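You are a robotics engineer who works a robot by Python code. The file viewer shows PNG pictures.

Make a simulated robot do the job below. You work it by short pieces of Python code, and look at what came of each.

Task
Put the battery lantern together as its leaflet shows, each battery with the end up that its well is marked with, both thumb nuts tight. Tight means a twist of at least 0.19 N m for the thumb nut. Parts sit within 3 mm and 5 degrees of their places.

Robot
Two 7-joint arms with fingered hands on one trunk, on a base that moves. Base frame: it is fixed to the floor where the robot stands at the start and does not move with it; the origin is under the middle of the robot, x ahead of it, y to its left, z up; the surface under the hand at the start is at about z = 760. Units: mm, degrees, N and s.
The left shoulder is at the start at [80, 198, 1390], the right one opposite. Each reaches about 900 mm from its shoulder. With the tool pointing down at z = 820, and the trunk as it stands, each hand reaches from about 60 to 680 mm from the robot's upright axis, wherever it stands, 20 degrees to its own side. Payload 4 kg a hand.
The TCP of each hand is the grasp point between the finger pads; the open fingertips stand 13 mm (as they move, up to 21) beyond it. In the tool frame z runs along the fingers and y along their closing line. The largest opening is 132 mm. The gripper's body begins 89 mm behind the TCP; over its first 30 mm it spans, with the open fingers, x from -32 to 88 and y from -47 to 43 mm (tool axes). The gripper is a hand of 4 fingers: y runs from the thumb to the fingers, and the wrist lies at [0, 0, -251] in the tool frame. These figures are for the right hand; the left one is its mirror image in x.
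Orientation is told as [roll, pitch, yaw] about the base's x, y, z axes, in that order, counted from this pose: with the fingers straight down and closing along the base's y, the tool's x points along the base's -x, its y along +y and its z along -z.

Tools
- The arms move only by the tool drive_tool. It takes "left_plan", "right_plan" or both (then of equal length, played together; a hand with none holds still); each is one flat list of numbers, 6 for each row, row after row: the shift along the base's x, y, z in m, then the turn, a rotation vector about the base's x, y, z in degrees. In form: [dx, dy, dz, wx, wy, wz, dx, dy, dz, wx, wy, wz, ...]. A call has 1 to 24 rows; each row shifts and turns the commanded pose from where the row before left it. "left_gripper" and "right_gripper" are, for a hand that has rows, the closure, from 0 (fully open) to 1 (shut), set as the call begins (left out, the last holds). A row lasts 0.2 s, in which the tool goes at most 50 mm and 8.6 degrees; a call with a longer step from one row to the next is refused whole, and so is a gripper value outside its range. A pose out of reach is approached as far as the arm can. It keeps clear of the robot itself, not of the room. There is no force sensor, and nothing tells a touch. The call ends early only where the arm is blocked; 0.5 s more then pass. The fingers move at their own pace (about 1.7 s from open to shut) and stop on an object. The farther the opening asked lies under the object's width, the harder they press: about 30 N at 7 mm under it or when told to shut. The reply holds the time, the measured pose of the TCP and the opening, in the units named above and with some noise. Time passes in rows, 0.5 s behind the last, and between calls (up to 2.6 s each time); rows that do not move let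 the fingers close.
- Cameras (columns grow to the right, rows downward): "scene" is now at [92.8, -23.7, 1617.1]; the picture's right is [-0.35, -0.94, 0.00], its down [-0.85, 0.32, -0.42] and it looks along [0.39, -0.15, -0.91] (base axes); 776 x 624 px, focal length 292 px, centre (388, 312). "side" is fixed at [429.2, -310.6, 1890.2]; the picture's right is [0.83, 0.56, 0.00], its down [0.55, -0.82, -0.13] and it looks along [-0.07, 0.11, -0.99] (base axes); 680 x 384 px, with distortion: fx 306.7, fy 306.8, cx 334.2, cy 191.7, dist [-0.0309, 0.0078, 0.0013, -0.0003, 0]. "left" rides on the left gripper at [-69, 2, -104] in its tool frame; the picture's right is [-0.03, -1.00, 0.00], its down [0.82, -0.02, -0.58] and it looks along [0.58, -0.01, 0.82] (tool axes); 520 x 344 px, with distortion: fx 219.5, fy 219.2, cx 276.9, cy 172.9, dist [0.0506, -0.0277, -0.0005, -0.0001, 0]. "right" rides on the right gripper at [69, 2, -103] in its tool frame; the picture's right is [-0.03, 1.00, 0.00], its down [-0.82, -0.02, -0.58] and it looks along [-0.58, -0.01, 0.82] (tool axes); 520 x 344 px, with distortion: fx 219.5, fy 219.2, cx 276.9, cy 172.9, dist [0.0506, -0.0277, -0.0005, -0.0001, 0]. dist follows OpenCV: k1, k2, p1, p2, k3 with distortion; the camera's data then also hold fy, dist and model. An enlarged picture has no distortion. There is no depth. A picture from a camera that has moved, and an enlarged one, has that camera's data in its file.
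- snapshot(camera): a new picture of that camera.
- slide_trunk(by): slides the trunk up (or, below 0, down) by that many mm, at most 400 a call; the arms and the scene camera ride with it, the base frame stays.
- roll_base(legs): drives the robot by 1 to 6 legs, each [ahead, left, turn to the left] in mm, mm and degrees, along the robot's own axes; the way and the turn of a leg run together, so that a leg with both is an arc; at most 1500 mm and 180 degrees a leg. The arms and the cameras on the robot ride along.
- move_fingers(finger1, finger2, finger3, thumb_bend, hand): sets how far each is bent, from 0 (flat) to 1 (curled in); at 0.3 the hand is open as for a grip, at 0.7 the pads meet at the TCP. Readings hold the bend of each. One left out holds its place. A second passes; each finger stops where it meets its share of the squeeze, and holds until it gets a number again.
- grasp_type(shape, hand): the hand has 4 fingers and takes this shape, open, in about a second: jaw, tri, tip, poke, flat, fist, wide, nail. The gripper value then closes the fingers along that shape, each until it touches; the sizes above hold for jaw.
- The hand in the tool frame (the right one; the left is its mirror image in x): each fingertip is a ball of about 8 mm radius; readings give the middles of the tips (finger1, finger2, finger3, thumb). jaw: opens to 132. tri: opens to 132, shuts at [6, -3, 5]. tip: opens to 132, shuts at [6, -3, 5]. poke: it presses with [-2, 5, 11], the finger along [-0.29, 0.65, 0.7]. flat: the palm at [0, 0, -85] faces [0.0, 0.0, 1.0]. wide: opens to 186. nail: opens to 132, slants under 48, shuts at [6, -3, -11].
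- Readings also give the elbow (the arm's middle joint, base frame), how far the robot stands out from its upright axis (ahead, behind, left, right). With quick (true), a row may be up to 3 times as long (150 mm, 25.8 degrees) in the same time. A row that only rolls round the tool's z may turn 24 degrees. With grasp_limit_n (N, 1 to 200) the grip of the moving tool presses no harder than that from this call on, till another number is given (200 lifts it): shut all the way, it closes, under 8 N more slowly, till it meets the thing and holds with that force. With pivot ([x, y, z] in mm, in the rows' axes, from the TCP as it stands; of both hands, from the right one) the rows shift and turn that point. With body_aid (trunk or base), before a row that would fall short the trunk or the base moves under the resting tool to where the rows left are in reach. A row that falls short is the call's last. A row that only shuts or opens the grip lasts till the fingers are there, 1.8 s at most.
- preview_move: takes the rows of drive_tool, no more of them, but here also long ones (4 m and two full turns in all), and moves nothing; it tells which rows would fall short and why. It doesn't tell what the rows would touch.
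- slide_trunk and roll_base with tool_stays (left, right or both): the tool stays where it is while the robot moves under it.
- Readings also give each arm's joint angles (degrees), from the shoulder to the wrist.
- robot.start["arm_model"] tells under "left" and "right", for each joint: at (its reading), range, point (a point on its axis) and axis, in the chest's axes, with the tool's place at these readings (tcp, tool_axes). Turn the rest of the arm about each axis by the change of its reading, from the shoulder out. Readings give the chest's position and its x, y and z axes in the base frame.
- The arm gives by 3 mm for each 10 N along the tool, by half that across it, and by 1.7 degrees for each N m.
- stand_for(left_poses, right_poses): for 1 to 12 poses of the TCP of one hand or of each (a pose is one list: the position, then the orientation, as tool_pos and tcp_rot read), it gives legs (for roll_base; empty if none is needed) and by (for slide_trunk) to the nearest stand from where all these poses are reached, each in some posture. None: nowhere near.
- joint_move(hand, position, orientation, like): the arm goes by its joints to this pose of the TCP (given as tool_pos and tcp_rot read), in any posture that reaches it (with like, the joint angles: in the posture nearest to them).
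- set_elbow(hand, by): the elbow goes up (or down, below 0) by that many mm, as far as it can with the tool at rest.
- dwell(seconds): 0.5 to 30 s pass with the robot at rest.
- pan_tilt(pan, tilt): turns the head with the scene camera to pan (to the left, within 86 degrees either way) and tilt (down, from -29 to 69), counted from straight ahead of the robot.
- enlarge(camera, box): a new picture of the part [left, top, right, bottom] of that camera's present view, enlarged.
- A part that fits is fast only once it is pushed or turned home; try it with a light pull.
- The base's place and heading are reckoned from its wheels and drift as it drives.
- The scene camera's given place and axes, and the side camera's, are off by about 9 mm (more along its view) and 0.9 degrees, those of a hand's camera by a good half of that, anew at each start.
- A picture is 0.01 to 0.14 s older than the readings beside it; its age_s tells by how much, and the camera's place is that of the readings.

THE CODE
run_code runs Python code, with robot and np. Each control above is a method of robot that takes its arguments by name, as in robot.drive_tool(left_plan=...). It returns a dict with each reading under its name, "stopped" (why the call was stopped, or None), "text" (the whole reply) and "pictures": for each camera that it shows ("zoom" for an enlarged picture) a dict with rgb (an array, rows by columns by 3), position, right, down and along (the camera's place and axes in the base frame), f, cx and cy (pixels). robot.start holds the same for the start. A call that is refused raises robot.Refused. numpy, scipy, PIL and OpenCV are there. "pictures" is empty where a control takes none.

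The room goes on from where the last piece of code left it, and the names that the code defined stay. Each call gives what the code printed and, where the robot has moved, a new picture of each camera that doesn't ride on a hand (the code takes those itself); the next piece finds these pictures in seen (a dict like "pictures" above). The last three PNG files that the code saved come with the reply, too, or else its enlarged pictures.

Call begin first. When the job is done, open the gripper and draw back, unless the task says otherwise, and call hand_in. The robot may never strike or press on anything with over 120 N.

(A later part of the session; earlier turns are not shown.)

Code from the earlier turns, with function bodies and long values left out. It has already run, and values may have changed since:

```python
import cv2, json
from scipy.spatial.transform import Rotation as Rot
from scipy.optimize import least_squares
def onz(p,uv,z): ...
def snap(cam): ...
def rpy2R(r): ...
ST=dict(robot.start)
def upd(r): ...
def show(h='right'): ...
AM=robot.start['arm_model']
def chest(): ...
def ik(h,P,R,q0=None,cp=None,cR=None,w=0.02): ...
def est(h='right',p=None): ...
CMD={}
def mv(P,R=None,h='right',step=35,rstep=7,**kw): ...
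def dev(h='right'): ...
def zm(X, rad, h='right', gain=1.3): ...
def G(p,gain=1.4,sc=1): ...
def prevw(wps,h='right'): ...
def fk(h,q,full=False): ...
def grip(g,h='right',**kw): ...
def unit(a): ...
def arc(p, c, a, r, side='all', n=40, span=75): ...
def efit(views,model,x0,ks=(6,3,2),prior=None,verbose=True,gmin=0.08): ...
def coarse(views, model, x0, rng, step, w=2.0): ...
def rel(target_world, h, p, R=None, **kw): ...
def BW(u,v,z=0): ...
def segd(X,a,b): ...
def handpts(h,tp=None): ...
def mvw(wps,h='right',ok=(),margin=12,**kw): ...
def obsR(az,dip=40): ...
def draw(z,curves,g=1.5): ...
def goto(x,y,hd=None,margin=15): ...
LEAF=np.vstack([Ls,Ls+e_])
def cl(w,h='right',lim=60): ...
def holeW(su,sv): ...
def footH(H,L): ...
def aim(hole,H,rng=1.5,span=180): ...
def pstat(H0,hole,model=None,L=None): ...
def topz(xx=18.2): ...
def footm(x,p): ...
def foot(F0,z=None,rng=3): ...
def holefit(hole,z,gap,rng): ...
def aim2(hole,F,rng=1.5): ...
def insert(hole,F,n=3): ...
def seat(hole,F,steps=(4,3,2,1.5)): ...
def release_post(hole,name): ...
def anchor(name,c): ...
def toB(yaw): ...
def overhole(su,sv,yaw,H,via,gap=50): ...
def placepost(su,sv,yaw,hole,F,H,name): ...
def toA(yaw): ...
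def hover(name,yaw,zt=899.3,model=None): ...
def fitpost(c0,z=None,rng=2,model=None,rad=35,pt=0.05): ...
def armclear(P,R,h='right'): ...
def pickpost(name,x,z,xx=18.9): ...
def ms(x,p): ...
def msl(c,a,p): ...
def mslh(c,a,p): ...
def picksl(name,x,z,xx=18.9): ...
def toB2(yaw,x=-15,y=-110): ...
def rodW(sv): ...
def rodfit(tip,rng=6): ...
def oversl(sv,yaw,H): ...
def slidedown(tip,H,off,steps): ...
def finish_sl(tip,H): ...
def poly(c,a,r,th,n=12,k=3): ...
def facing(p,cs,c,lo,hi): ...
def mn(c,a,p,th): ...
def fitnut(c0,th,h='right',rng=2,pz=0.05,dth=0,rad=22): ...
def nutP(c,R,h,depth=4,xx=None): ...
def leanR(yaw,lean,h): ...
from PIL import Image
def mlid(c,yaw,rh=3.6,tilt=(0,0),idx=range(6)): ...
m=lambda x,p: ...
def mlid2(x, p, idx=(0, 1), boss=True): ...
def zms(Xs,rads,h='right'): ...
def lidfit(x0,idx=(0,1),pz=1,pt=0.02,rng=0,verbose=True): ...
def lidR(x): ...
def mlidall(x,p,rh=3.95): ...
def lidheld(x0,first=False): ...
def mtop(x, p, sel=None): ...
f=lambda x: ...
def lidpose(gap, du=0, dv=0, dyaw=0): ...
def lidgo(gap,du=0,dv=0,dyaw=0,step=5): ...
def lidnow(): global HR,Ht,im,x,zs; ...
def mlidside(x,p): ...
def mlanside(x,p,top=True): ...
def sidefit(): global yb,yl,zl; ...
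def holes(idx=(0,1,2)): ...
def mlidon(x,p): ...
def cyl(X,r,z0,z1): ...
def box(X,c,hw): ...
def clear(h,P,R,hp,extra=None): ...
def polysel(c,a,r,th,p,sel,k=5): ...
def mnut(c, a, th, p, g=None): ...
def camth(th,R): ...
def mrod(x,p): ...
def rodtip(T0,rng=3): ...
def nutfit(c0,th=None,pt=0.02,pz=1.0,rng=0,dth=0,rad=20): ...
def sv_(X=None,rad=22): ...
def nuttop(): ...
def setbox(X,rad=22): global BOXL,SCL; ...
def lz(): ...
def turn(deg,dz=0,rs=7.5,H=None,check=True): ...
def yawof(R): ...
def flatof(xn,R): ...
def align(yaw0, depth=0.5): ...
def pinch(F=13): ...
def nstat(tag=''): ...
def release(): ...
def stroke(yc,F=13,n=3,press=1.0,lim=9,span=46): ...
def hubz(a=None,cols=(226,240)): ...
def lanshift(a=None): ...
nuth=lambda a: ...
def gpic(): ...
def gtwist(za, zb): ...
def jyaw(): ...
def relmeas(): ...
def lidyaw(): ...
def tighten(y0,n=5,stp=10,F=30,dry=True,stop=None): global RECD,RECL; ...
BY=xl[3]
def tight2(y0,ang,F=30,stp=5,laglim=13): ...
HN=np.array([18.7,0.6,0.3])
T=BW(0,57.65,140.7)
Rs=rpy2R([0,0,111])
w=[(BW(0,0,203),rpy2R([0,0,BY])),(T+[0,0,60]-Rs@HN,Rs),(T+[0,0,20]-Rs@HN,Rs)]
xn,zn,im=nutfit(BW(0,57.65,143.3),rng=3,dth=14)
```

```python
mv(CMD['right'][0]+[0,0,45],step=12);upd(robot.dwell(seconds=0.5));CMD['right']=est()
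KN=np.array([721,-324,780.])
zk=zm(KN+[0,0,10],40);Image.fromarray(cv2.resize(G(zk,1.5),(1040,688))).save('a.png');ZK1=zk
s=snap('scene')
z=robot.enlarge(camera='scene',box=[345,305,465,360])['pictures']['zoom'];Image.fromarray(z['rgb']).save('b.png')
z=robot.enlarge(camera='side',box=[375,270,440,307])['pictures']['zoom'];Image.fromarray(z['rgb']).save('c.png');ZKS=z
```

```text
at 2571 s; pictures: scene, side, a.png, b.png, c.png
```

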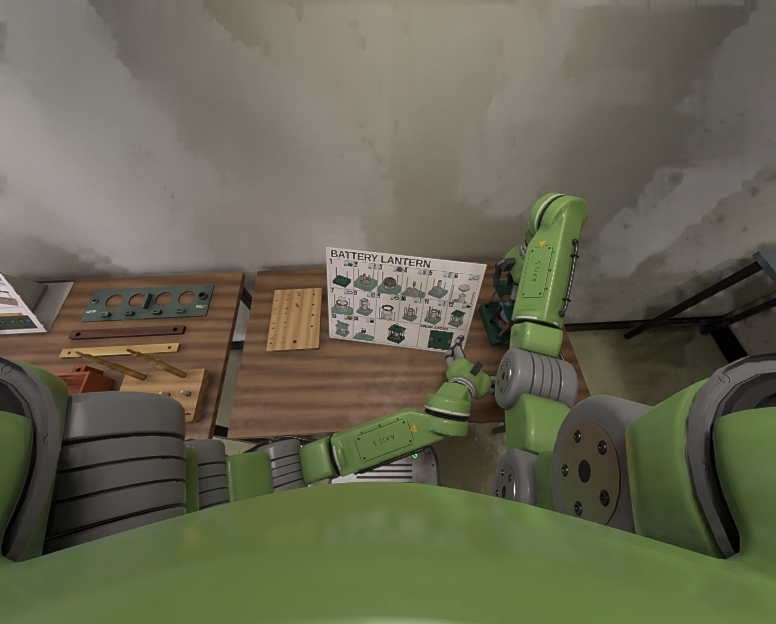

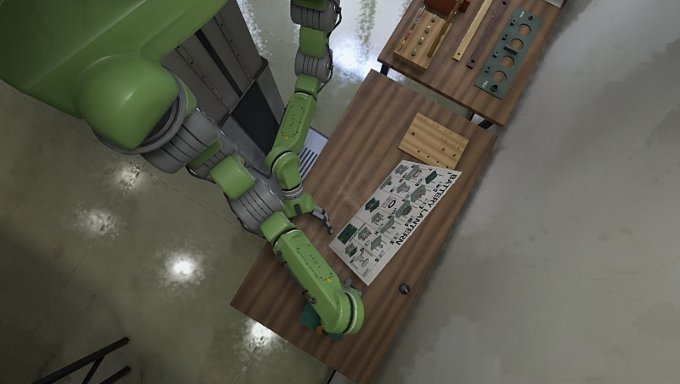

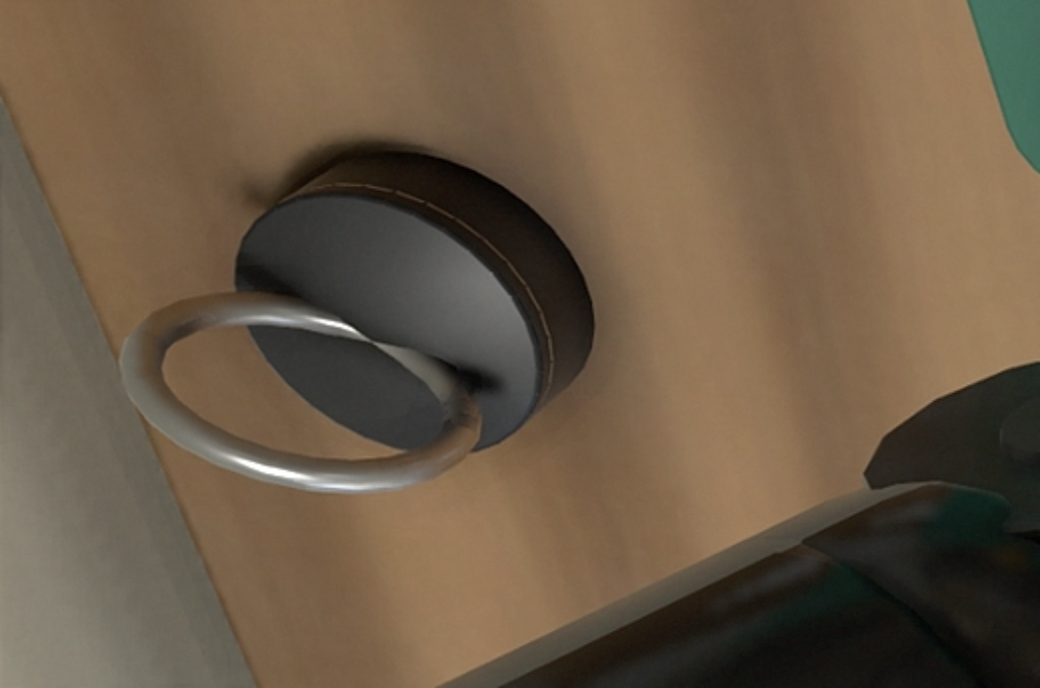

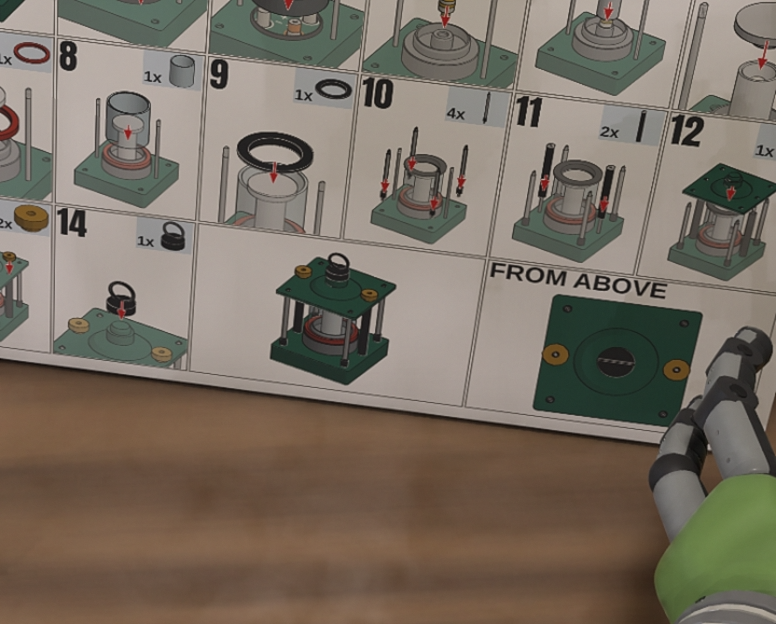

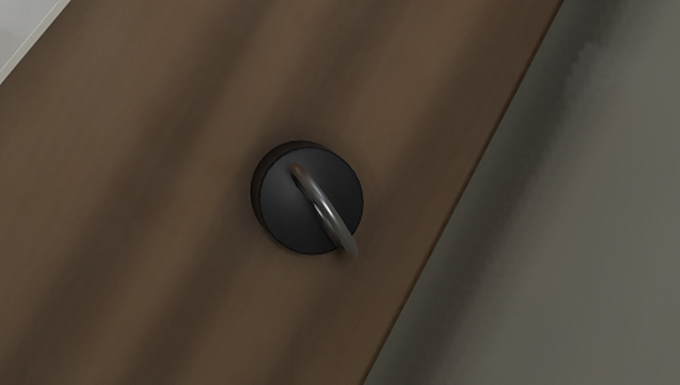

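```python
grip(0.6,'left')
w=[((350,-270,900),leanR(135,30,'left')),((350,-170,865),leanR(150,15,'left')),((330,-20,850),leanR(175,10,'left')),((255,140,835),leanR(190,0,'left'))];cl(w,'left')
w2=[((540,-470,1010),rpy2R([0,0,85])),((520,-500,1010),rpy2R([0,0,66]))];cl(w2);mvw(w2,step=20)
mvw(w,'left',step=25);show('left')
z=robot.enlarge(camera='scene',box=[422,324,458,353])['pictures']['zoom'];Image.fromarray(G(z,1.5)).save('b.png')
print(robot.stand_for(right_poses=[[721,-324,778,0,0,66]]))
```

```text
left hand would fall short: row 4 (row 4: the arm would meet the robot's body; short by 35.0 mm and 4.0 degrees; no clear posture reaches the last pose from here; it does with the base 71.0 mm ahead and 71.0 to the left; it does with the tool turned by [15.0, 3.0, 0.0] degrees about the base axes; with body_aid the robot looks for a place from which the rows are in reach) {'table': 59}
every row is in reach {'leaflet': 32, 'lp_nl': 51, 'lp_fl': 53, 'slv+1': 57, 'nutB': 38, 'rod+1': 43, 'lan': 58, 'lid': 51, 'boss': 27, 'dome': 49}
Traceback (most recent call last):
  File "code314", line 4, in <module>
    mvw(w,'left',step=25);show('left')
    ~~~^^^^^^^^^^^^^^^^^^
  File "code71", line 52, in mvw
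    return mvw0(wps,h,**kw)
  File "code18", line 20, in mvw
    if not t.startswith('every'): raise RuntimeError(t)
                                  ^^^^^^^^^^^^^^^^^^^^^
RuntimeError: left hand would fall short: row 4 (row 4: the arm would meet the robot's body; short by 35.0 mm and 4.0 degrees; no clear posture reaches the last pose from here; it does with the base 71.0 mm ahead and 71.0 to the left; it does with the tool turned by [15.0, 3.0, 0.0] degrees about the base axes; with body_aid the robot looks for a place from which the rows are in reach)
at 2575 s; pictures: scene, side
```

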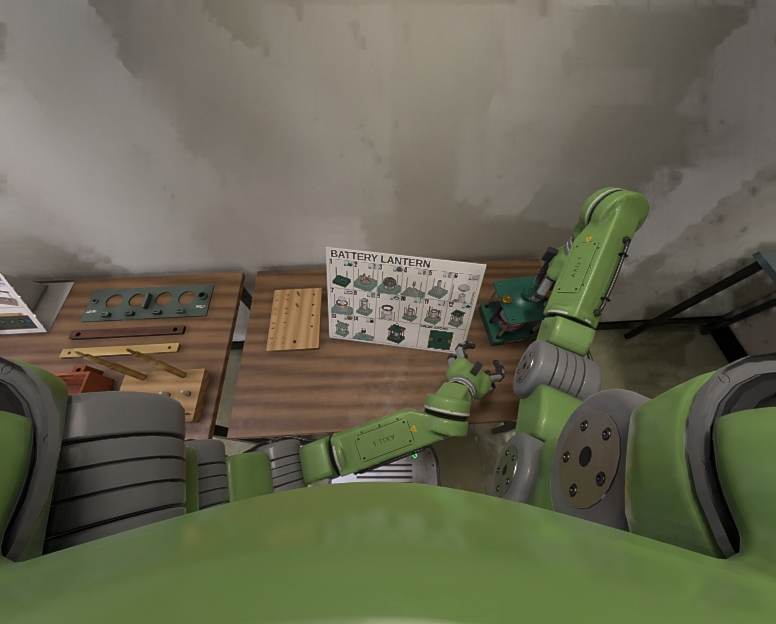

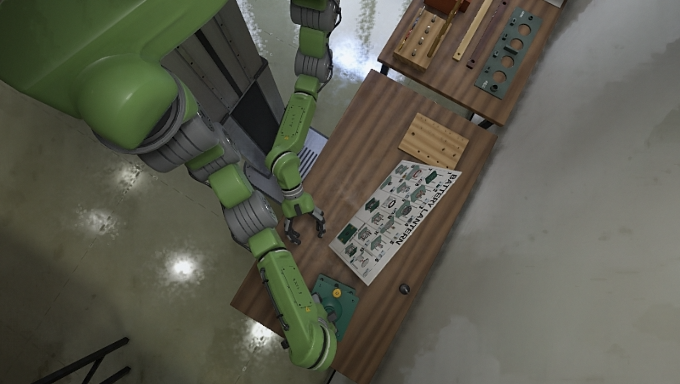

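```python
for Pe,Re in [((310,120,845),leanR(185,5,'left')),((300,170,845),leanR(190,0,'left')),((330,120,850),leanR(185,10,'left'))]:
    w=[((350,-270,900),leanR(135,30,'left')),((350,-170,865),leanR(150,15,'left')),((350,-20,850),leanR(175,12,'left')),(Pe,Re)];cl(w,'left')
    print('  after',{k:round(v) for k,v in clear('left',np.array(Pe)+[105,-180,0],Re,handpts('left')).items() if v<90})
z=robot.enlarge(camera='scene',box=[422,324,458,353])['pictures']['zoom'];Image.fromarray(G(z,1.5)).save('b.png')
print(robot.stand_for(right_poses=[[721,-324,778,0,0,66]])['text'])
```

```text
every row is in reach {}
  after {'leaflet': 52, 'table': 68}
every row is in reach {}
  after {'leaflet': 63, 'table': 69}
every row is in reach {}
  after {'leaflet': 38, 'table': 71}
legs: [[150.0, 0.0, 0.0]]
by: -200.0
at 2575 s; pictures: scene, side, b.png
```

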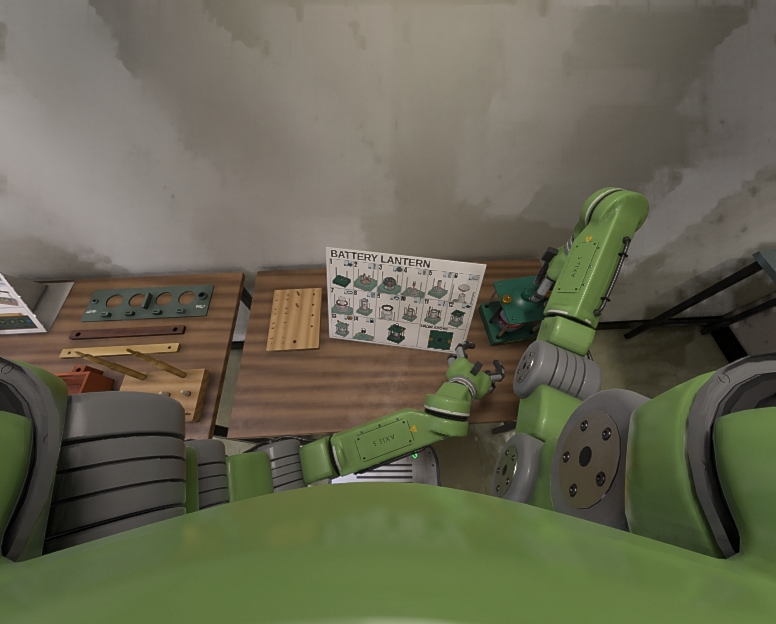

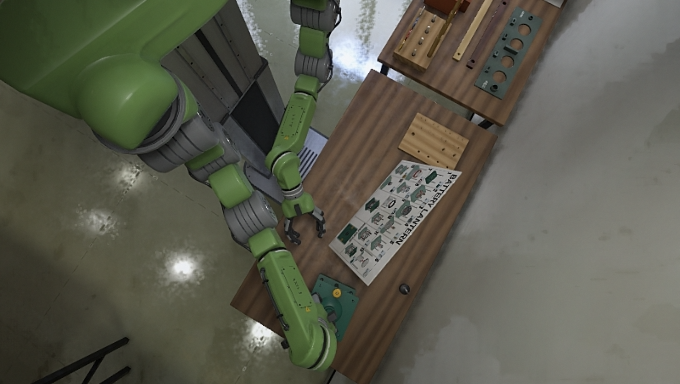

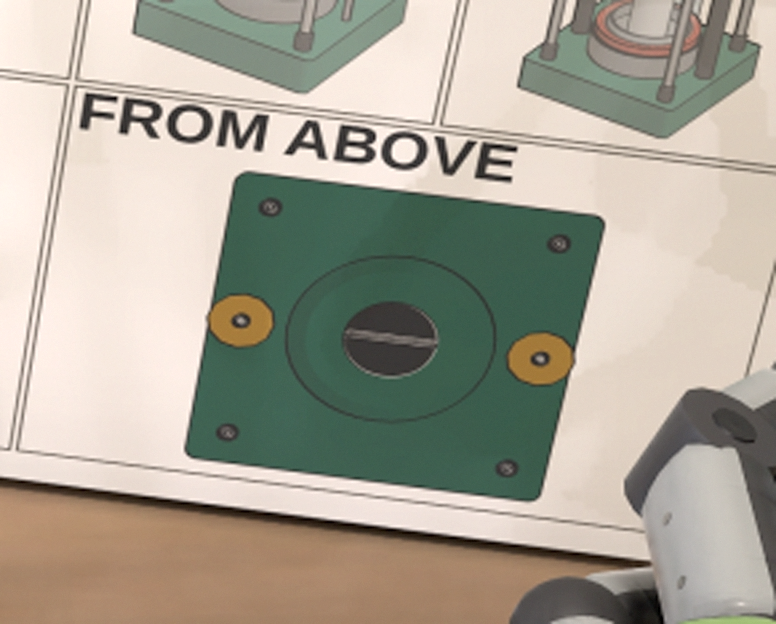

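```python
w=[((350,-270,900),leanR(135,30,'left')),((350,-170,865),leanR(150,15,'left')),((350,-20,850),leanR(175,12,'left')),((300,170,845),leanR(190,0,'left'))];mvw(w,'left',step=25)
goto(130,-290);show();show('left');print(ST['chest position'])
Rk=rpy2R([0,0,66])
for P_ in [(700,-470,1000),(725,-380,900),(721,-324,840),(721,-324,778)]:
    print(P_,armclear(np.array(P_,float),Rk),{k:round(v) for k,v in clear('right',np.array(P_,float),Rk,handpts('right')).items() if v<90})
print(prevw([((700,-470,1000),Rk),((725,-380,900),Rk),((721,-324,840),Rk),((721,-324,778),Rk)],'right'))
```

```text
STOPPED: stopped in row 23 (left hand): the arm was blocked (arm near the robot's body); the commanded pose is now the measured one
left pos [319.2  92.1 849.5] rot [   0.7    4.8 -176.1] open 52.9 q [   1.8  -41.8   32.2  108.6   39.1 -115.3  -51.5] t 2580.1
time_s: 2580.1
left_tool_pos: [319.2, 92.1, 849.5]
left_tcp_rot: [0.7, 4.8, -176.1]
left_opening: 52.9
left_shape: jaw
left_bend: [0.54, 0.54, 0.54, 0.54]
left_fingertips: [[-17.9, 33.5, 5.6], [18.2, 
Traceback (most recent call last):
  File "code316", line 1, in <module>
    w=[((350,-270,900),leanR(135,30,'left')),((350,-170,865),leanR(150,15,'left')),((350,-20,850),leanR(175,12,'left')),((300,170,845),leanR(190,0,'left'))];mvw(w,'left',step=25)
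                                                                                                                                                             ~~~^^^^^^^^^^^^^^^^^^
  File "code71", line 52, in mvw
    return mvw0(wps,h,**kw)
  File "code18", line 29, in mvw
    show(h);print(r['text'][:200]);CMD[h]=est(h);raise RuntimeError('stopped/far '+str(r['stopped'])+str(e)+str(w))
                                                 ^^^^^^^^^^^^^^^^^^^^^^^^^^^^^^^^^^^^^^^^^^^^^^^^^^^^^^^^^^^^^^^^^^
RuntimeError: stopped/far stopped in row 23 (left hand): the arm was blocked (arm near the robot's body); the commanded pose is now the measured one[-19.2  77.9  -4.5][0.1 4.9 6.1]
at 2580 s; pictures: scene, side
```

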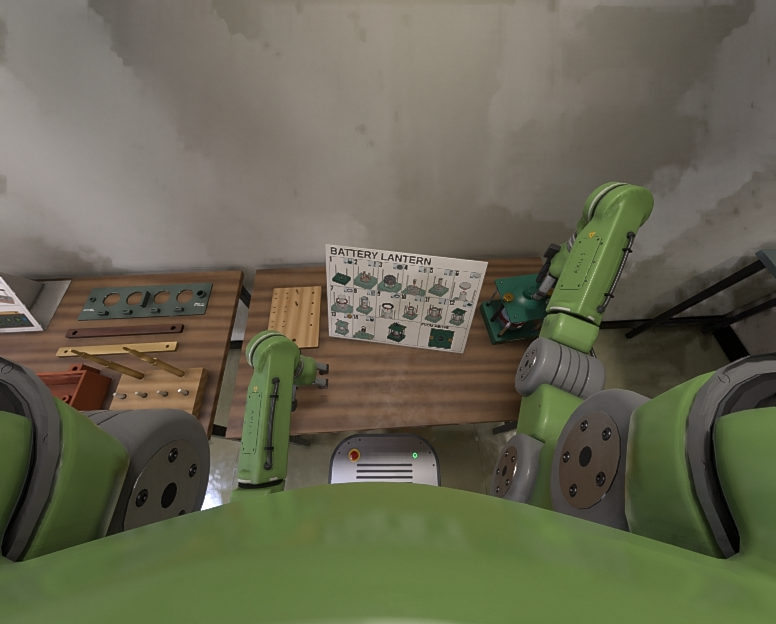

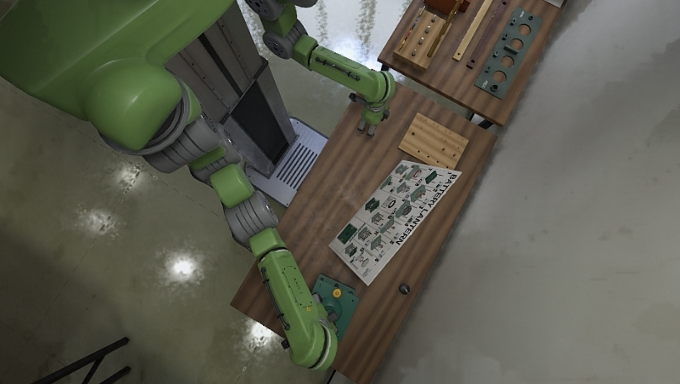

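```python
CMD['left']=est('left');CMD['right']=est()
goto(128,-290);show();show('left');print(ST['chest position'])
Rk=rpy2R([0,0,66])
for P_ in [(700,-470,1000),(725,-380,900),(721,-324,840),(721,-324,778)]:
    print(P_,armclear(np.array(P_,float),Rk),{k:round(v) for k,v in clear('right',np.array(P_,float),Rk,handpts('right')).items() if v<90})
print(prevw([((700,-470,1000),Rk),((725,-380,900),Rk),((721,-324,840),Rk),((721,-324,778),Rk)],'right'))
```

```text
left {'leaflet': 43}
right {'lp_nr': 68, 'nutA': 53, 'nutB': 68, 'rod-1': 58, 'boss': 32, 'dome': 60}
base [  20.3 -119.3    2. ] -> [125.1, -281.5, 1.9] None
right pos [ 625.7 -663.1 1010. ] rot [ 0.5  0.2 65.9] open 36.2 q [ 26.1  -3.2  67.2  49.  118.4 149.5 -61.4] t 2583.3
left pos [423.2 -70.9 849.6] rot [   0.7    5.  -175.9] open 52.9 q [   1.8  -41.8   32.2  108.6   39.1 -115.3  -51.4] t 2583.3
[126.7, -283.0, 1384.9]
(700, -470, 1000) (129, array([ 508., -473., 1174.]), array([  1.,   9.,  53.,  50., 121., 146., -34.])) {'leaflet': 73, 'wall': 60, 'lid': 78}
(725, -380, 900) (93, array([ 545., -414., 1133.]), array([ -9.,  20.,  34.,  42., 140., 118.,  -5.])) {'leaflet': 61, 'wall': 28, 'lp_fl': 88, 'lid': 72}
(721, -324, 840) (72, array([ 567., -370., 1107.]), array([-15.,  28.,  22.,  34., 148., 102.,   9.])) {'leaflet': 42, 'wall': 29, 'table': 64, 'lp_fl': 89, 'lid': 76}
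(721, -324, 778) (49, array([ 617., -355., 1069.]), array([-15.,  42.,   4.,  24., 156.,  83.,  17.])) {'leaflet': 33, 'wall': 29, 'table': 2, 'lp_fl': 89, 'lid': 80}
every row is in reach
at 2583 s; pictures: scene, side
```

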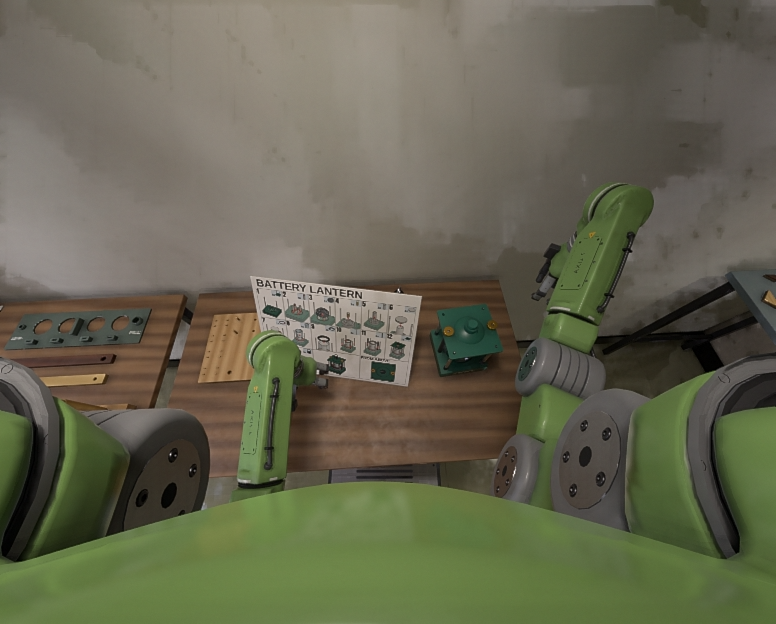

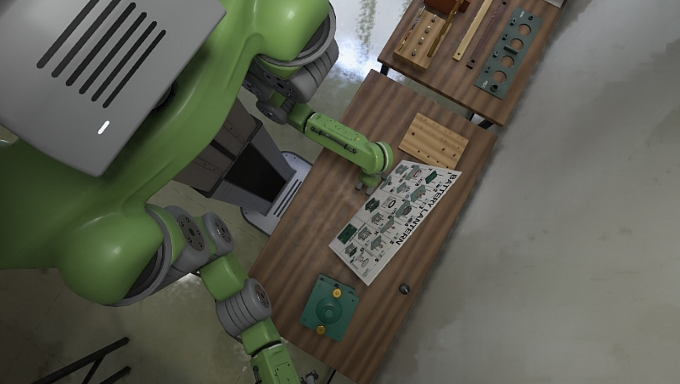

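```python
q,e=ik('right',np.array([721,-324,778.]),Rk);cp,cR=chest();print(fk('right',q,True)[2]@cR.T+cp, ST['right_elbow']);print(LEAF)
for j in robot.start['arm_model']['right']['joints'] if 'joints' in robot.start['arm_model']['right'] else []:print(j)
```

```text
[[ 212.4 -477.2 1485. ]
 [ 212.3 -477.2 1385. ]
 [ 319.2 -445.1 1259.5]
 [ 458.1 -403.2 1167.5]
 [ 534.3 -380.3 1100.3]
 [ 720.9 -324.  1029.4]
 [ 720.9 -324.   959.4]] [354.8, -538.5, 1176.6]
[[ 485.1   71.   760. ]
 [ 485.1   71.   770. ]
 [ 633.1   54.5 1027. ]
 [ 640.1   53.5 1025. ]
 [ 680.1   48.5  760. ]
 [ 436.6 -348.   760. ]
 [ 436.6 -348.   770. ]
 [ 584.6 -364.5 1027. ]
 [ 591.6 -365.5 1025. ]
 [ 631.6 -370.5  760. ]]
at 2583 s; pictures: none, as the robot has not moved
```

```python
def armd(q,cp,cR):
    pts=fk('right',q,True)[2]@cR.T+cp
    seg=np.vstack([np.linspace(pts[i],pts[i+1],14) for i in range(2,6)])
    d=np.minimum(segd(seg,LEAF[3],LEAF[8]),np.minimum(segd(seg,LEAF[8],LEAF[9]),segd(seg,LEAF[7],LEAF[6])));return round(d.min()),np.round(seg[d.argmin()]),np.round(pts[3])
cp0,cR=chest()
for db in [(0,0,0),(25,0,0),(25,-70,0),(25,-120,-40),(25,-70,-50)]:
  for nm,R_,off in [('up66',Rk,[0,0,0]),('l20y90',leanR(90,20,'right'),[18.7,0,5]),('l20y66',leanR(66,20,'right'),[18.7,0,5]),('l25y110',leanR(110,25,'right'),[18.7,0,5])]:
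    P_=np.array([721,-324,778 if nm=='up66' else 772.])-R_@off;cp=cp0+db
    q,e=ik('right',P_,R_,cp=cp,cR=cR);c=clear('right',P_,R_,handpts('right'))
    print(db,nm,round(e,1),armd(q,cp,cR),np.round(q),{k:round(v) for k,v in c.items() if v<60})
```

```text
(0, 0, 0) up66 0.1 (50, array([ 606., -359., 1073.]), array([ 458., -403., 1167.])) [-15.  42.   4.  24. 156.  83.  17.] {'leaflet': 33, 'wall': 29, 'table': 2}
(0, 0, 0) l20y90 47.7 (45, array([ 595., -393., 1061.]), array([ 409., -434., 1111.])) [-10.  36. -12.  61. 162. 100. -20.] {'leaflet': 36, 'wall': 30, 'table': 2}
(0, 0, 0) l20y66 42.6 (30, array([ 588., -383., 1051.]), array([ 387., -433., 1097.])) [-12.  32. -12.  67. 162.  92.  10.] {'leaflet': 32, 'wall': 29, 'table': 2}
(0, 0, 0) l25y110 60.1 (64, array([ 598., -410., 1071.]), array([ 428., -440., 1125.])) [ -8.  40. -12.  56. 162. 108. -46.] {'leaflet': 35, 'wall': 7, 'table': 2}
(25, 0, 0) up66 0.0 (38, array([ 603., -361., 1061.]), array([ 448., -410., 1141.])) [-16.  28.  16.  31. 153.  90.  15.] {'leaflet': 33, 'wall': 29, 'table': 2}
(25, 0, 0) l20y90 39.6 (43, array([ 602., -397., 1052.]), array([ 415., -438., 1098.])) [-10.  32. -12.  67. 162. 102. -20.] {'leaflet': 36, 'wall': 30, 'table': 2}
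(25, 0, 0) l20y66 36.2 (29, array([ 593., -387., 1044.]), array([ 391., -438., 1084.])) [-12.  28. -12.  73. 162.  94.   9.] {'leaflet': 32, 'wall': 29, 'table': 2}
(25, 0, 0) l25y110 49.9 (62, array([ 608., -413., 1061.]), array([ 437., -443., 1112.])) [ -8.  37. -12.  60. 162. 111. -47.] {'leaflet': 35, 'wall': 7, 'table': 2}
(25, -70, 0) up66 0.1 (54, array([ 612., -374., 1074.]), array([ 473., -439., 1170.])) [-23.  43.   3.  24. 156.  82.  25.] {'leaflet': 33, 'wall': 29, 'table': 2}
(25, -70, 0) l20y90 48.1 (54, array([ 612., -404., 1058.]), array([ 419., -478., 1107.])) [-19.  35. -12.  63. 162.  97. -10.] {'leaflet': 36, 'wall': 30, 'table': 2}
(25, -70, 0) l20y66 37.9 (38, array([ 605., -394., 1046.]), array([ 399., -479., 1094.])) [-21.  31. -12.  68. 162.  88.  20.] {'leaflet': 32, 'wall': 29, 'table': 2}
(25, -70, 0) l25y110 64.5 (75, array([ 617., -422., 1068.]), array([ 437., -482., 1118.])) [-16.  38. -12.  60. 162. 107. -37.] {'leaflet': 35, 'wall': 7, 'table': 2}
(25, -120, -40) up66 0.1 (49, array([ 614., -385., 1064.]), array([ 473., -464., 1146.])) [-27.  45.   4.  25. 154.  89.  27.] {'leaflet': 33, 'wall': 29, 'table': 2}
(25, -120, -40) l20y90 36.3 (61, array([ 617., -418., 1043.]), array([ 428., -507., 1078.])) [-23.  38. -12.  64. 162. 100.  -6.] {'leaflet': 36, 'wall': 30, 'table': 2}
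(25, -120, -40) l20y66 23.6 (48, array([ 611., -409., 1032.]), array([ 409., -511., 1065.])) [-25.  34. -12.  68. 162.  91.  23.] {'leaflet': 32, 'wall': 29, 'table': 2}
(25, -120, -40) l25y110 55.4 (81, array([ 621., -435., 1053.]), array([ 443., -511., 1089.])) [-21.  41. -12.  61. 162. 109. -33.] {'leaflet': 35, 'wall': 7, 'table': 2}
(25, -70, -50) up66 0.0 (29, array([ 606., -377., 1047.]), array([ 451., -449., 1107.])) [-23.  30.  19.  33. 150.  99.  19.] {'leaflet': 33, 'wall': 29, 'table': 2}
(25, -70, -50) l20y90 24.2 (56, array([ 607., -419., 1031.]), array([ 423., -483., 1058.])) [-17.  35. -12.  69. 162. 105. -14.] {'leaflet': 36, 'wall': 30, 'table': 2}
(25, -70, -50) l20y66 16.9 (45, array([ 613., -405., 1024.]), array([ 400., -486., 1043.])) [-19.  31. -12.  75. 162.  97.  15.] {'leaflet': 32, 'wall': 29, 'table': 2}
(25, -70, -50) l25y110 38.5 (73, array([ 614., -434., 1039.]), array([ 444., -485., 1072.])) [-15.  39. -12.  63. 162. 114. -40.] {'leaflet': 35, 'wall': 7, 'table': 2}
at 2583 s; pictures: none, as the robot has not moved
```

```python
print(AM['right']['range'])
def ik3(P,R,q3,cp,cR,q0):
    Pc=cR.T@(np.array(P)-cp);Rc=cR.T@R;rg=np.array(AM['right']['range']);q0=np.clip(q0,rg[:,0]+2.1,rg[:,1]-2.1)
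    def f(q):
        p,Rt=fk('right',q);return np.r_[p-Pc,Rot.from_matrix(Rt@Rc.T).as_rotvec()*300,(q[2]-q3)*1.0]
    s=least_squares(f,q0,bounds=(rg[:,0]+2,rg[:,1]-2));return s.x,np.linalg.norm(s.fun[:6])
for db in [(0,0,0),(25,0,0),(25,-70,0),(25,0,-50),(25,-70,-50),(25,-120,-80)]:
  for nm,R_,off in [('up66',Rk,[0,0,0]),('l20y90',leanR(90,20,'right'),[18.7,0,5])]:
    P_=np.array([721,-324,778 if nm=='up66' else 772.])-R_@off;cp=cp0+db;q=np.array([-15,30,16,30,150,90,15.]);o=[]
    for q3 in (10,30,50,70,90,110):
        q,e=ik3(P_,R_,q3,cp,cR,q);o.append((int(q[2]),int(e),armd(q,cp,cR)[0]))
    print(db,nm,o,np.round(q))
```

```text
[[-107.0, 107.0], [-66.0, 124.0], [-26.0, 95.0], [2.0, 147.0], [-164.0, 164.0], [-164.0, 164.0], [-172.0, 172.0]]
(0, 0, 0) up66 [(10, 0, 57), (23, 7, 61), (32, 15, 57), (39, 23, 55), (45, 31, 53), (49, 38, 52)] [-15.  16.  50.   4. 158.  77.  19.]
(0, 0, 0) l20y90 [(0, 48, 46), (10, 51, 48), (20, 56, 50), (28, 61, 53), (36, 67, 56), (43, 72, 59)] [-12.  11.  44.  26. 162.  91. -14.]
(25, 0, 0) up66 [(10, 0, 34), (30, 0, 53), (39, 7, 56), (46, 16, 54), (51, 24, 53), (55, 31, 52)] [-16.  10.  56.   4. 158.  79.  19.]
(25, 0, 0) l20y90 [(1, 41, 43), (12, 44, 45), (23, 49, 47), (32, 54, 51), (40, 60, 54), (47, 67, 58)] [-12.   6.  48.  28. 162.  93. -15.]
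(25, -70, 0) up66 [(9, 0, 65), (23, 8, 64), (32, 16, 60), (39, 24, 58), (44, 31, 56), (49, 38, 55)] [-23.  16.  50.   4. 158.  77.  27.]
(25, -70, 0) l20y90 [(0, 49, 54), (11, 52, 55), (21, 56, 56), (30, 61, 58), (37, 67, 60), (45, 73, 62)] [-21.  10.  45.  26. 162.  88.  -4.]
(25, 0, -50) up66 [(10, 0, 6), (29, 0, 17), (49, 0, 42), (55, 8, 42), (60, 16, 41), (64, 24, 40)] [-16.   7.  64.   4. 155.  87.  16.]
(25, 0, -50) l20y90 [(5, 17, 44), (19, 22, 42), (31, 28, 41), (40, 36, 41), (49, 43, 44), (56, 50, 47)] [-11.   4.  56.  26. 162.  99. -18.]
(25, -70, -50) up66 [(10, 0, 25), (29, 0, 38), (41, 6, 48), (48, 14, 46), (53, 22, 45), (57, 30, 44)] [-23.  14.  58.   4. 155.  86.  24.]
(25, -70, -50) l20y90 [(3, 26, 55), (16, 30, 54), (27, 36, 53), (37, 42, 53), (45, 49, 53), (53, 56, 55)] [-20.   8.  53.  25. 162.  95.  -8.]
(25, -120, -80) up66 [(10, 0, 32), (30, 0, 44), (39, 8, 47), (46, 16, 45), (51, 24, 44), (56, 32, 44)] [-27.  18.  56.   4. 154.  89.  27.]
(25, -120, -80) l20y90 [(4, 20, 67), (18, 25, 65), (29, 31, 62), (39, 38, 60), (47, 45, 60), (54, 52, 59)] [-24.  11.  55.  22. 162.  94.  -3.]
at 2583 s; pictures: none, as the robot has not moved
```

```python
def mknob(x,p,g=None,ring=True):
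    # x: top centre, ring yaw, tilt x, tilt y ; g: r, h, ring R, tube r, ring centre height
    g=KG if g is None else g;a=unit([np.radians(x[4]),np.radians(x[5]),1]);c=np.array(x[:3])
    o=[arc(p,c-a*0.5,a,g[0],'near',span=75),arc(p,c-a*g[1],a,g[0],'near',span=75)]
    if ring:
        e=np.array([np.cos(np.radians(x[3])),np.sin(np.radians(x[3])),0]);e=unit(e-a*(e@a));t=np.radians(np.linspace(-5,185,36))
        C=c+a*g[4]+g[2]*(np.cos(t)[:,None]*e+np.sin(t)[:,None]*a);Tn=-np.sin(t)[:,None]*e+np.cos(t)[:,None]*a
        n=np.cross(Tn,C-p['position']);n/=np.linalg.norm(n,axis=1,keepdims=True);o+=[C+g[3]*n,C-g[3]*n]
    return o
KG=np.array([18,18,15.5,2,15.5])
c0=onz(ZK1,(390/2,322/2),779);print(c0)
xk=np.r_[c0,-24,0,0]
xk=coarse([ZK1],mknob,xk,{3:20},2)
y=efit([ZK1],lambda y,p:mknob(np.r_[y[:4],0,0],p,y[4:]),np.r_[xk[:4],KG],ks=(12,8,5,3,2),prior=[9,9,1,9,1,9,9,9,9])
Image.fromarray(cv2.resize(draw(ZK1,mknob(np.r_[y[:4],0,0],ZK1,y[4:])),(1040,688))).save('a.png')
for zz_ in (779,795,806):
  for yw in(-24,66):
    R_=rpy2R([0,0,yw]);P_=np.r_[y[:2],zz_]-R_[:,0]*(18.7 if yw<0 else 0);q=np.array([-15,30,16,30,150,90,15.]);o=[]
    for q3 in (0,5,10,20):
        q,e=ik3(P_,R_,q3,cp0,cR,q);o.append((int(q[2]),int(q[3]),int(e),armd(q,cp0,cR)[0]))
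    print(zz_,yw,o,{k:round(v) for k,v in clear('right',P_,R_,handpts('right')).items() if v<60})
```

```text
[ 742.3 -319.   779. ]
fit [ 743.47 -317.19  779.    -25.36   17.59   15.09   15.89    1.31   14.61] med 0.3 ok 0.88
779 -24 [(-3, 14, 20, 78), (0, 12, 20, 78), (3, 11, 21, 78), (9, 8, 24, 78)] {'leaflet': 54, 'wall': -7, 'table': 3}
779 66 [(-2, 13, 10, 72), (1, 11, 11, 72), (5, 10, 12, 72), (12, 6, 15, 72)] {'leaflet': 54, 'wall': 6, 'table': 3}
795 -24 [(-2, 14, 13, 89), (1, 12, 14, 89), (4, 10, 15, 89), (11, 7, 18, 89)] {'leaflet': 57, 'wall': -7, 'table': 19}
795 66 [(0, 13, 3, 84), (3, 11, 4, 84), (7, 9, 6, 84), (14, 5, 9, 84)] {'leaflet': 57, 'wall': 6, 'table': 19}
806 -24 [(-1, 13, 8, 98), (2, 11, 9, 98), (5, 9, 11, 97), (12, 6, 14, 97)] {'leaflet': 59, 'wall': -7, 'table': 30}
806 66 [(0, 18, 0, 85), (4, 10, 0, 92), (8, 8, 2, 92), (16, 4, 6, 92)] {'leaflet': 58, 'wall': 6, 'table': 30}
at 2583 s; pictures: a.png
```

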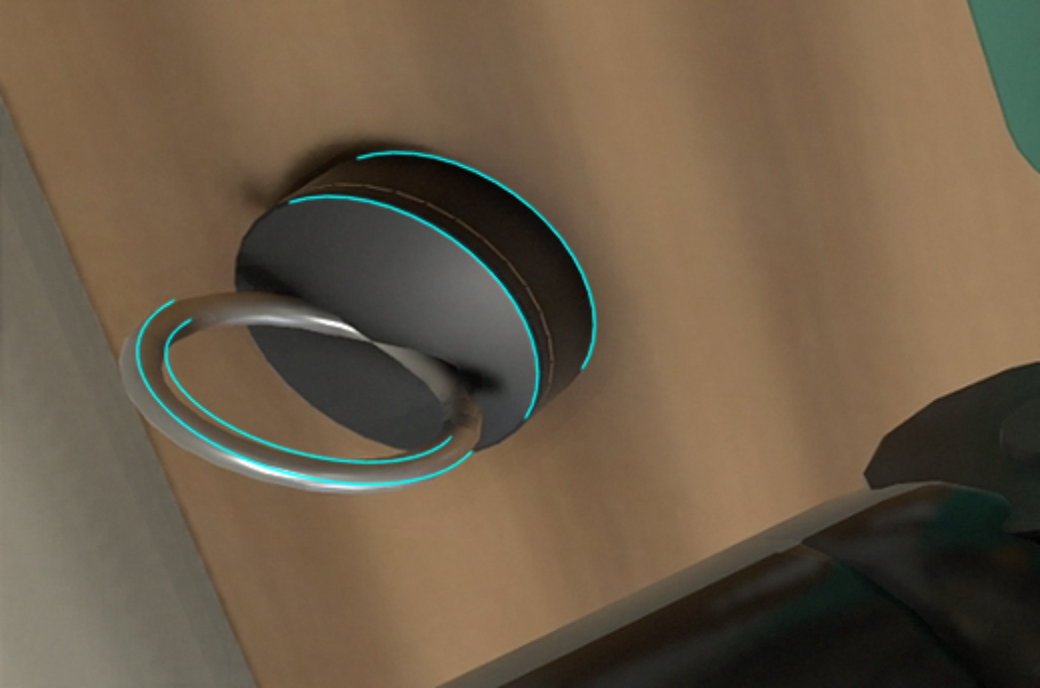

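```python
KN=np.array([745,-316,776.5])
w=[(CMD['left'][0]+[0,45,0],None)];cl(w,'left')
try:mvw(w,'left',step=10)
except RuntimeError as e:print(str(e)[:100]);CMD['left']=est('left')
goto(148,-285)
Rk=rpy2R([0,0,-25]);cp0,cR=chest()
w=[((690,-560,1000),rpy2R([0,0,20])),((735,-440,960),Rk),((742,-350,905),Rk),((742,-318,870),Rk)];cl(w)
for P_,R_ in w+[((745,-316,779),Rk)]:
    q,e=ik('right',np.array(P_,float),R_);print(P_,round(e,1),armd(q,cp0,cR),np.round(q))
print(prevw(w+[((745,-316,779),Rk)],'right'))
```

```text
every row is in reach {'leaflet': 48}
STOPPED: stopped in row 4 (left hand): the arm was blocked (arm near the robot's body); the commanded pose is now the measured one
left pos [423.5 -56.7 848.8] rot [   0.6    4.9 -176.1] open 52.9 q [   6.   -41.4   32.3  108.1   39.4 -115.3  -55.6] t 2584.8
time_s: 2584.8
left_tool_pos: [423.5, -56.7, 848.8]
left_tcp_rot: [0.6, 4.9, -176.1]
left_opening: 52.9
left_shape: jaw
left_bend: [0.54, 0.54, 0.54, 0.54]
left_fingertips: [[-17.9, 33.5, 5.6], [18.2,
stopped/far stopped in row 4 (left hand): the arm was blocked (arm near the robot's body); the comma
left {'leaflet': 28}
right {}
base [ 125.2 -281.5    1.9] -> [144.2, -282.2, 1.9] None
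every row is in reach {'leaflet': 50, 'wall': 11}
(690, -560, 1000) 0.0 (226, array([ 506., -528., 1161.]), array([ 404., -511., 1151.])) [ 12.   5.  49.  62. 113. 156.  -7.]
(735, -440, 960) 0.0 (155, array([ 555., -455., 1149.]), array([ 436., -465., 1146.])) [ -3.  17.  33.  59. 126. 140.  66.]
(742, -350, 905) 0.0 (110, array([ 574., -394., 1133.]), array([ 445., -427., 1151.])) [-13.  23.  27.  48. 139. 121.  88.]
(742, -318, 870) 0.0 (93, array([ 590., -367., 1120.]), array([ 451., -412., 1154.])) [-16.  27.  22.  42. 144. 110.  97.]
(745, -316, 779) 0.1 (64, array([ 618., -357., 1084.]), array([ 489., -399., 1178.])) [-16.  47.  -2.  23. 157.  80. 110.]
every row is in reach
at 2587 s; pictures: scene, side
```

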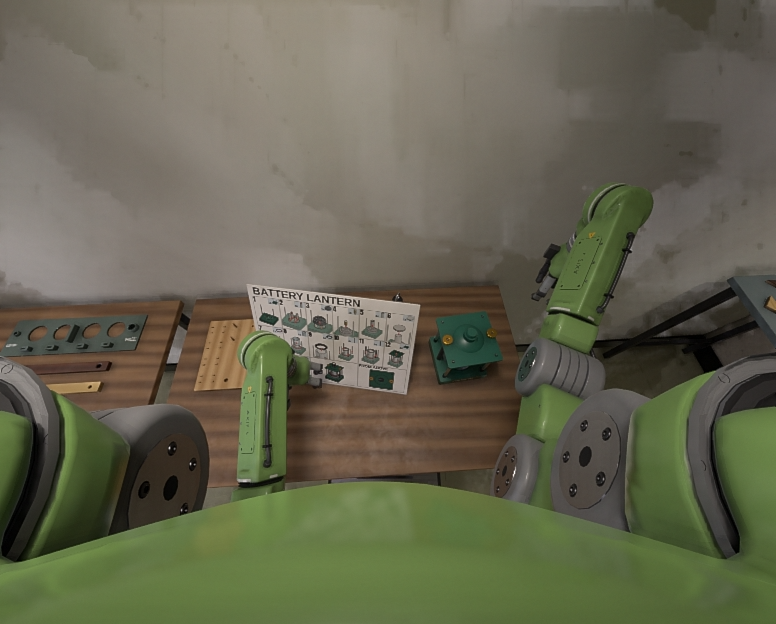

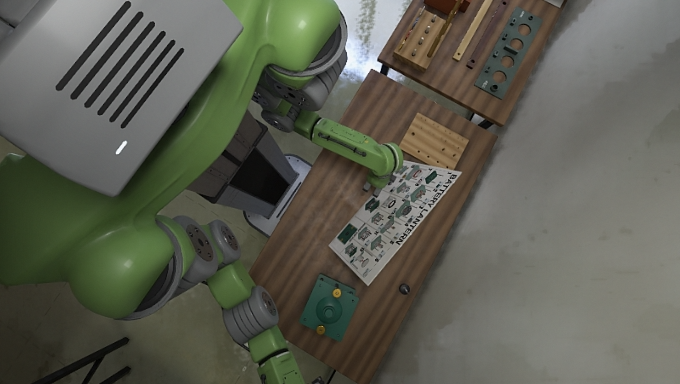

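```python
LREF=robot.enlarge(camera='side',box=[320,160,470,245])['pictures']['zoom']
def leafmoved():
    z=robot.enlarge(camera='side',box=[320,160,470,245])['pictures']['zoom']
    A,B=[cv2.cvtColor(q['rgb'],cv2.COLOR_RGB2GRAY) for q in(LREF,z)]
    p0=np.array([[[560,90]],[[530,160]],[[470,230]],[[400,140]]],np.float32)
    p1,st,_=cv2.calcOpticalFlowPyrLK(A,B,p0,None,winSize=(51,51),maxLevel=2);return np.round((p1-p0).reshape(-1,2),1).tolist()
w=[((690,-560,1000),rpy2R([0,0,20])),((725,-440,960),Rk),((728,-350,905),Rk),((728,-320,875),Rk)];cl(w);mvw(w,step=18);upd(robot.dwell(seconds=0.7));show();print(dev(),ST['chest position'])
cp0,cR=chest();print(armd(np.array(ST['right_joint angles']),cp0,cR),leafmoved())
zk=zm(KN+[0,0,12],35)
s=zm(KN,400);Image.fromarray(cv2.resize(G(s,1.4),(1040,688))).save('a.png');Image.fromarray(cv2.resize(draw(zk,mknob(np.r_[KN,-25,0,0],zk,[17.6,15,16.5,2,15])),(1040,688))).save('b.png')
z=robot.enlarge(camera='side',box=[350,250,470,318])['pictures']['zoom'];Image.fromarray(z['rgb']).save('c.png')
```

```text
every row is in reach {'leaflet': 37, 'wall': 25}
right pos [ 729.8 -318.9  874.2] rot [ -0.3  -0.1 -24.9] open 36.2 q [-16.2  29.9   6.3  59.1 140.3 117.3  93.7] t 2593.7
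[ 1.9  0.7 -1.6 -0.3  0.1  0.1] [150.3, -285.3, 1394.2]
(85, array([ 578., -367., 1112.]), array([ 437., -413., 1134.])) [[-0.0, 0.0], [-0.0, -0.0], [0.0, 0.0], [0.0, -0.0]]
at 2594 s; pictures: scene, side, a.png, b.png, c.png
```

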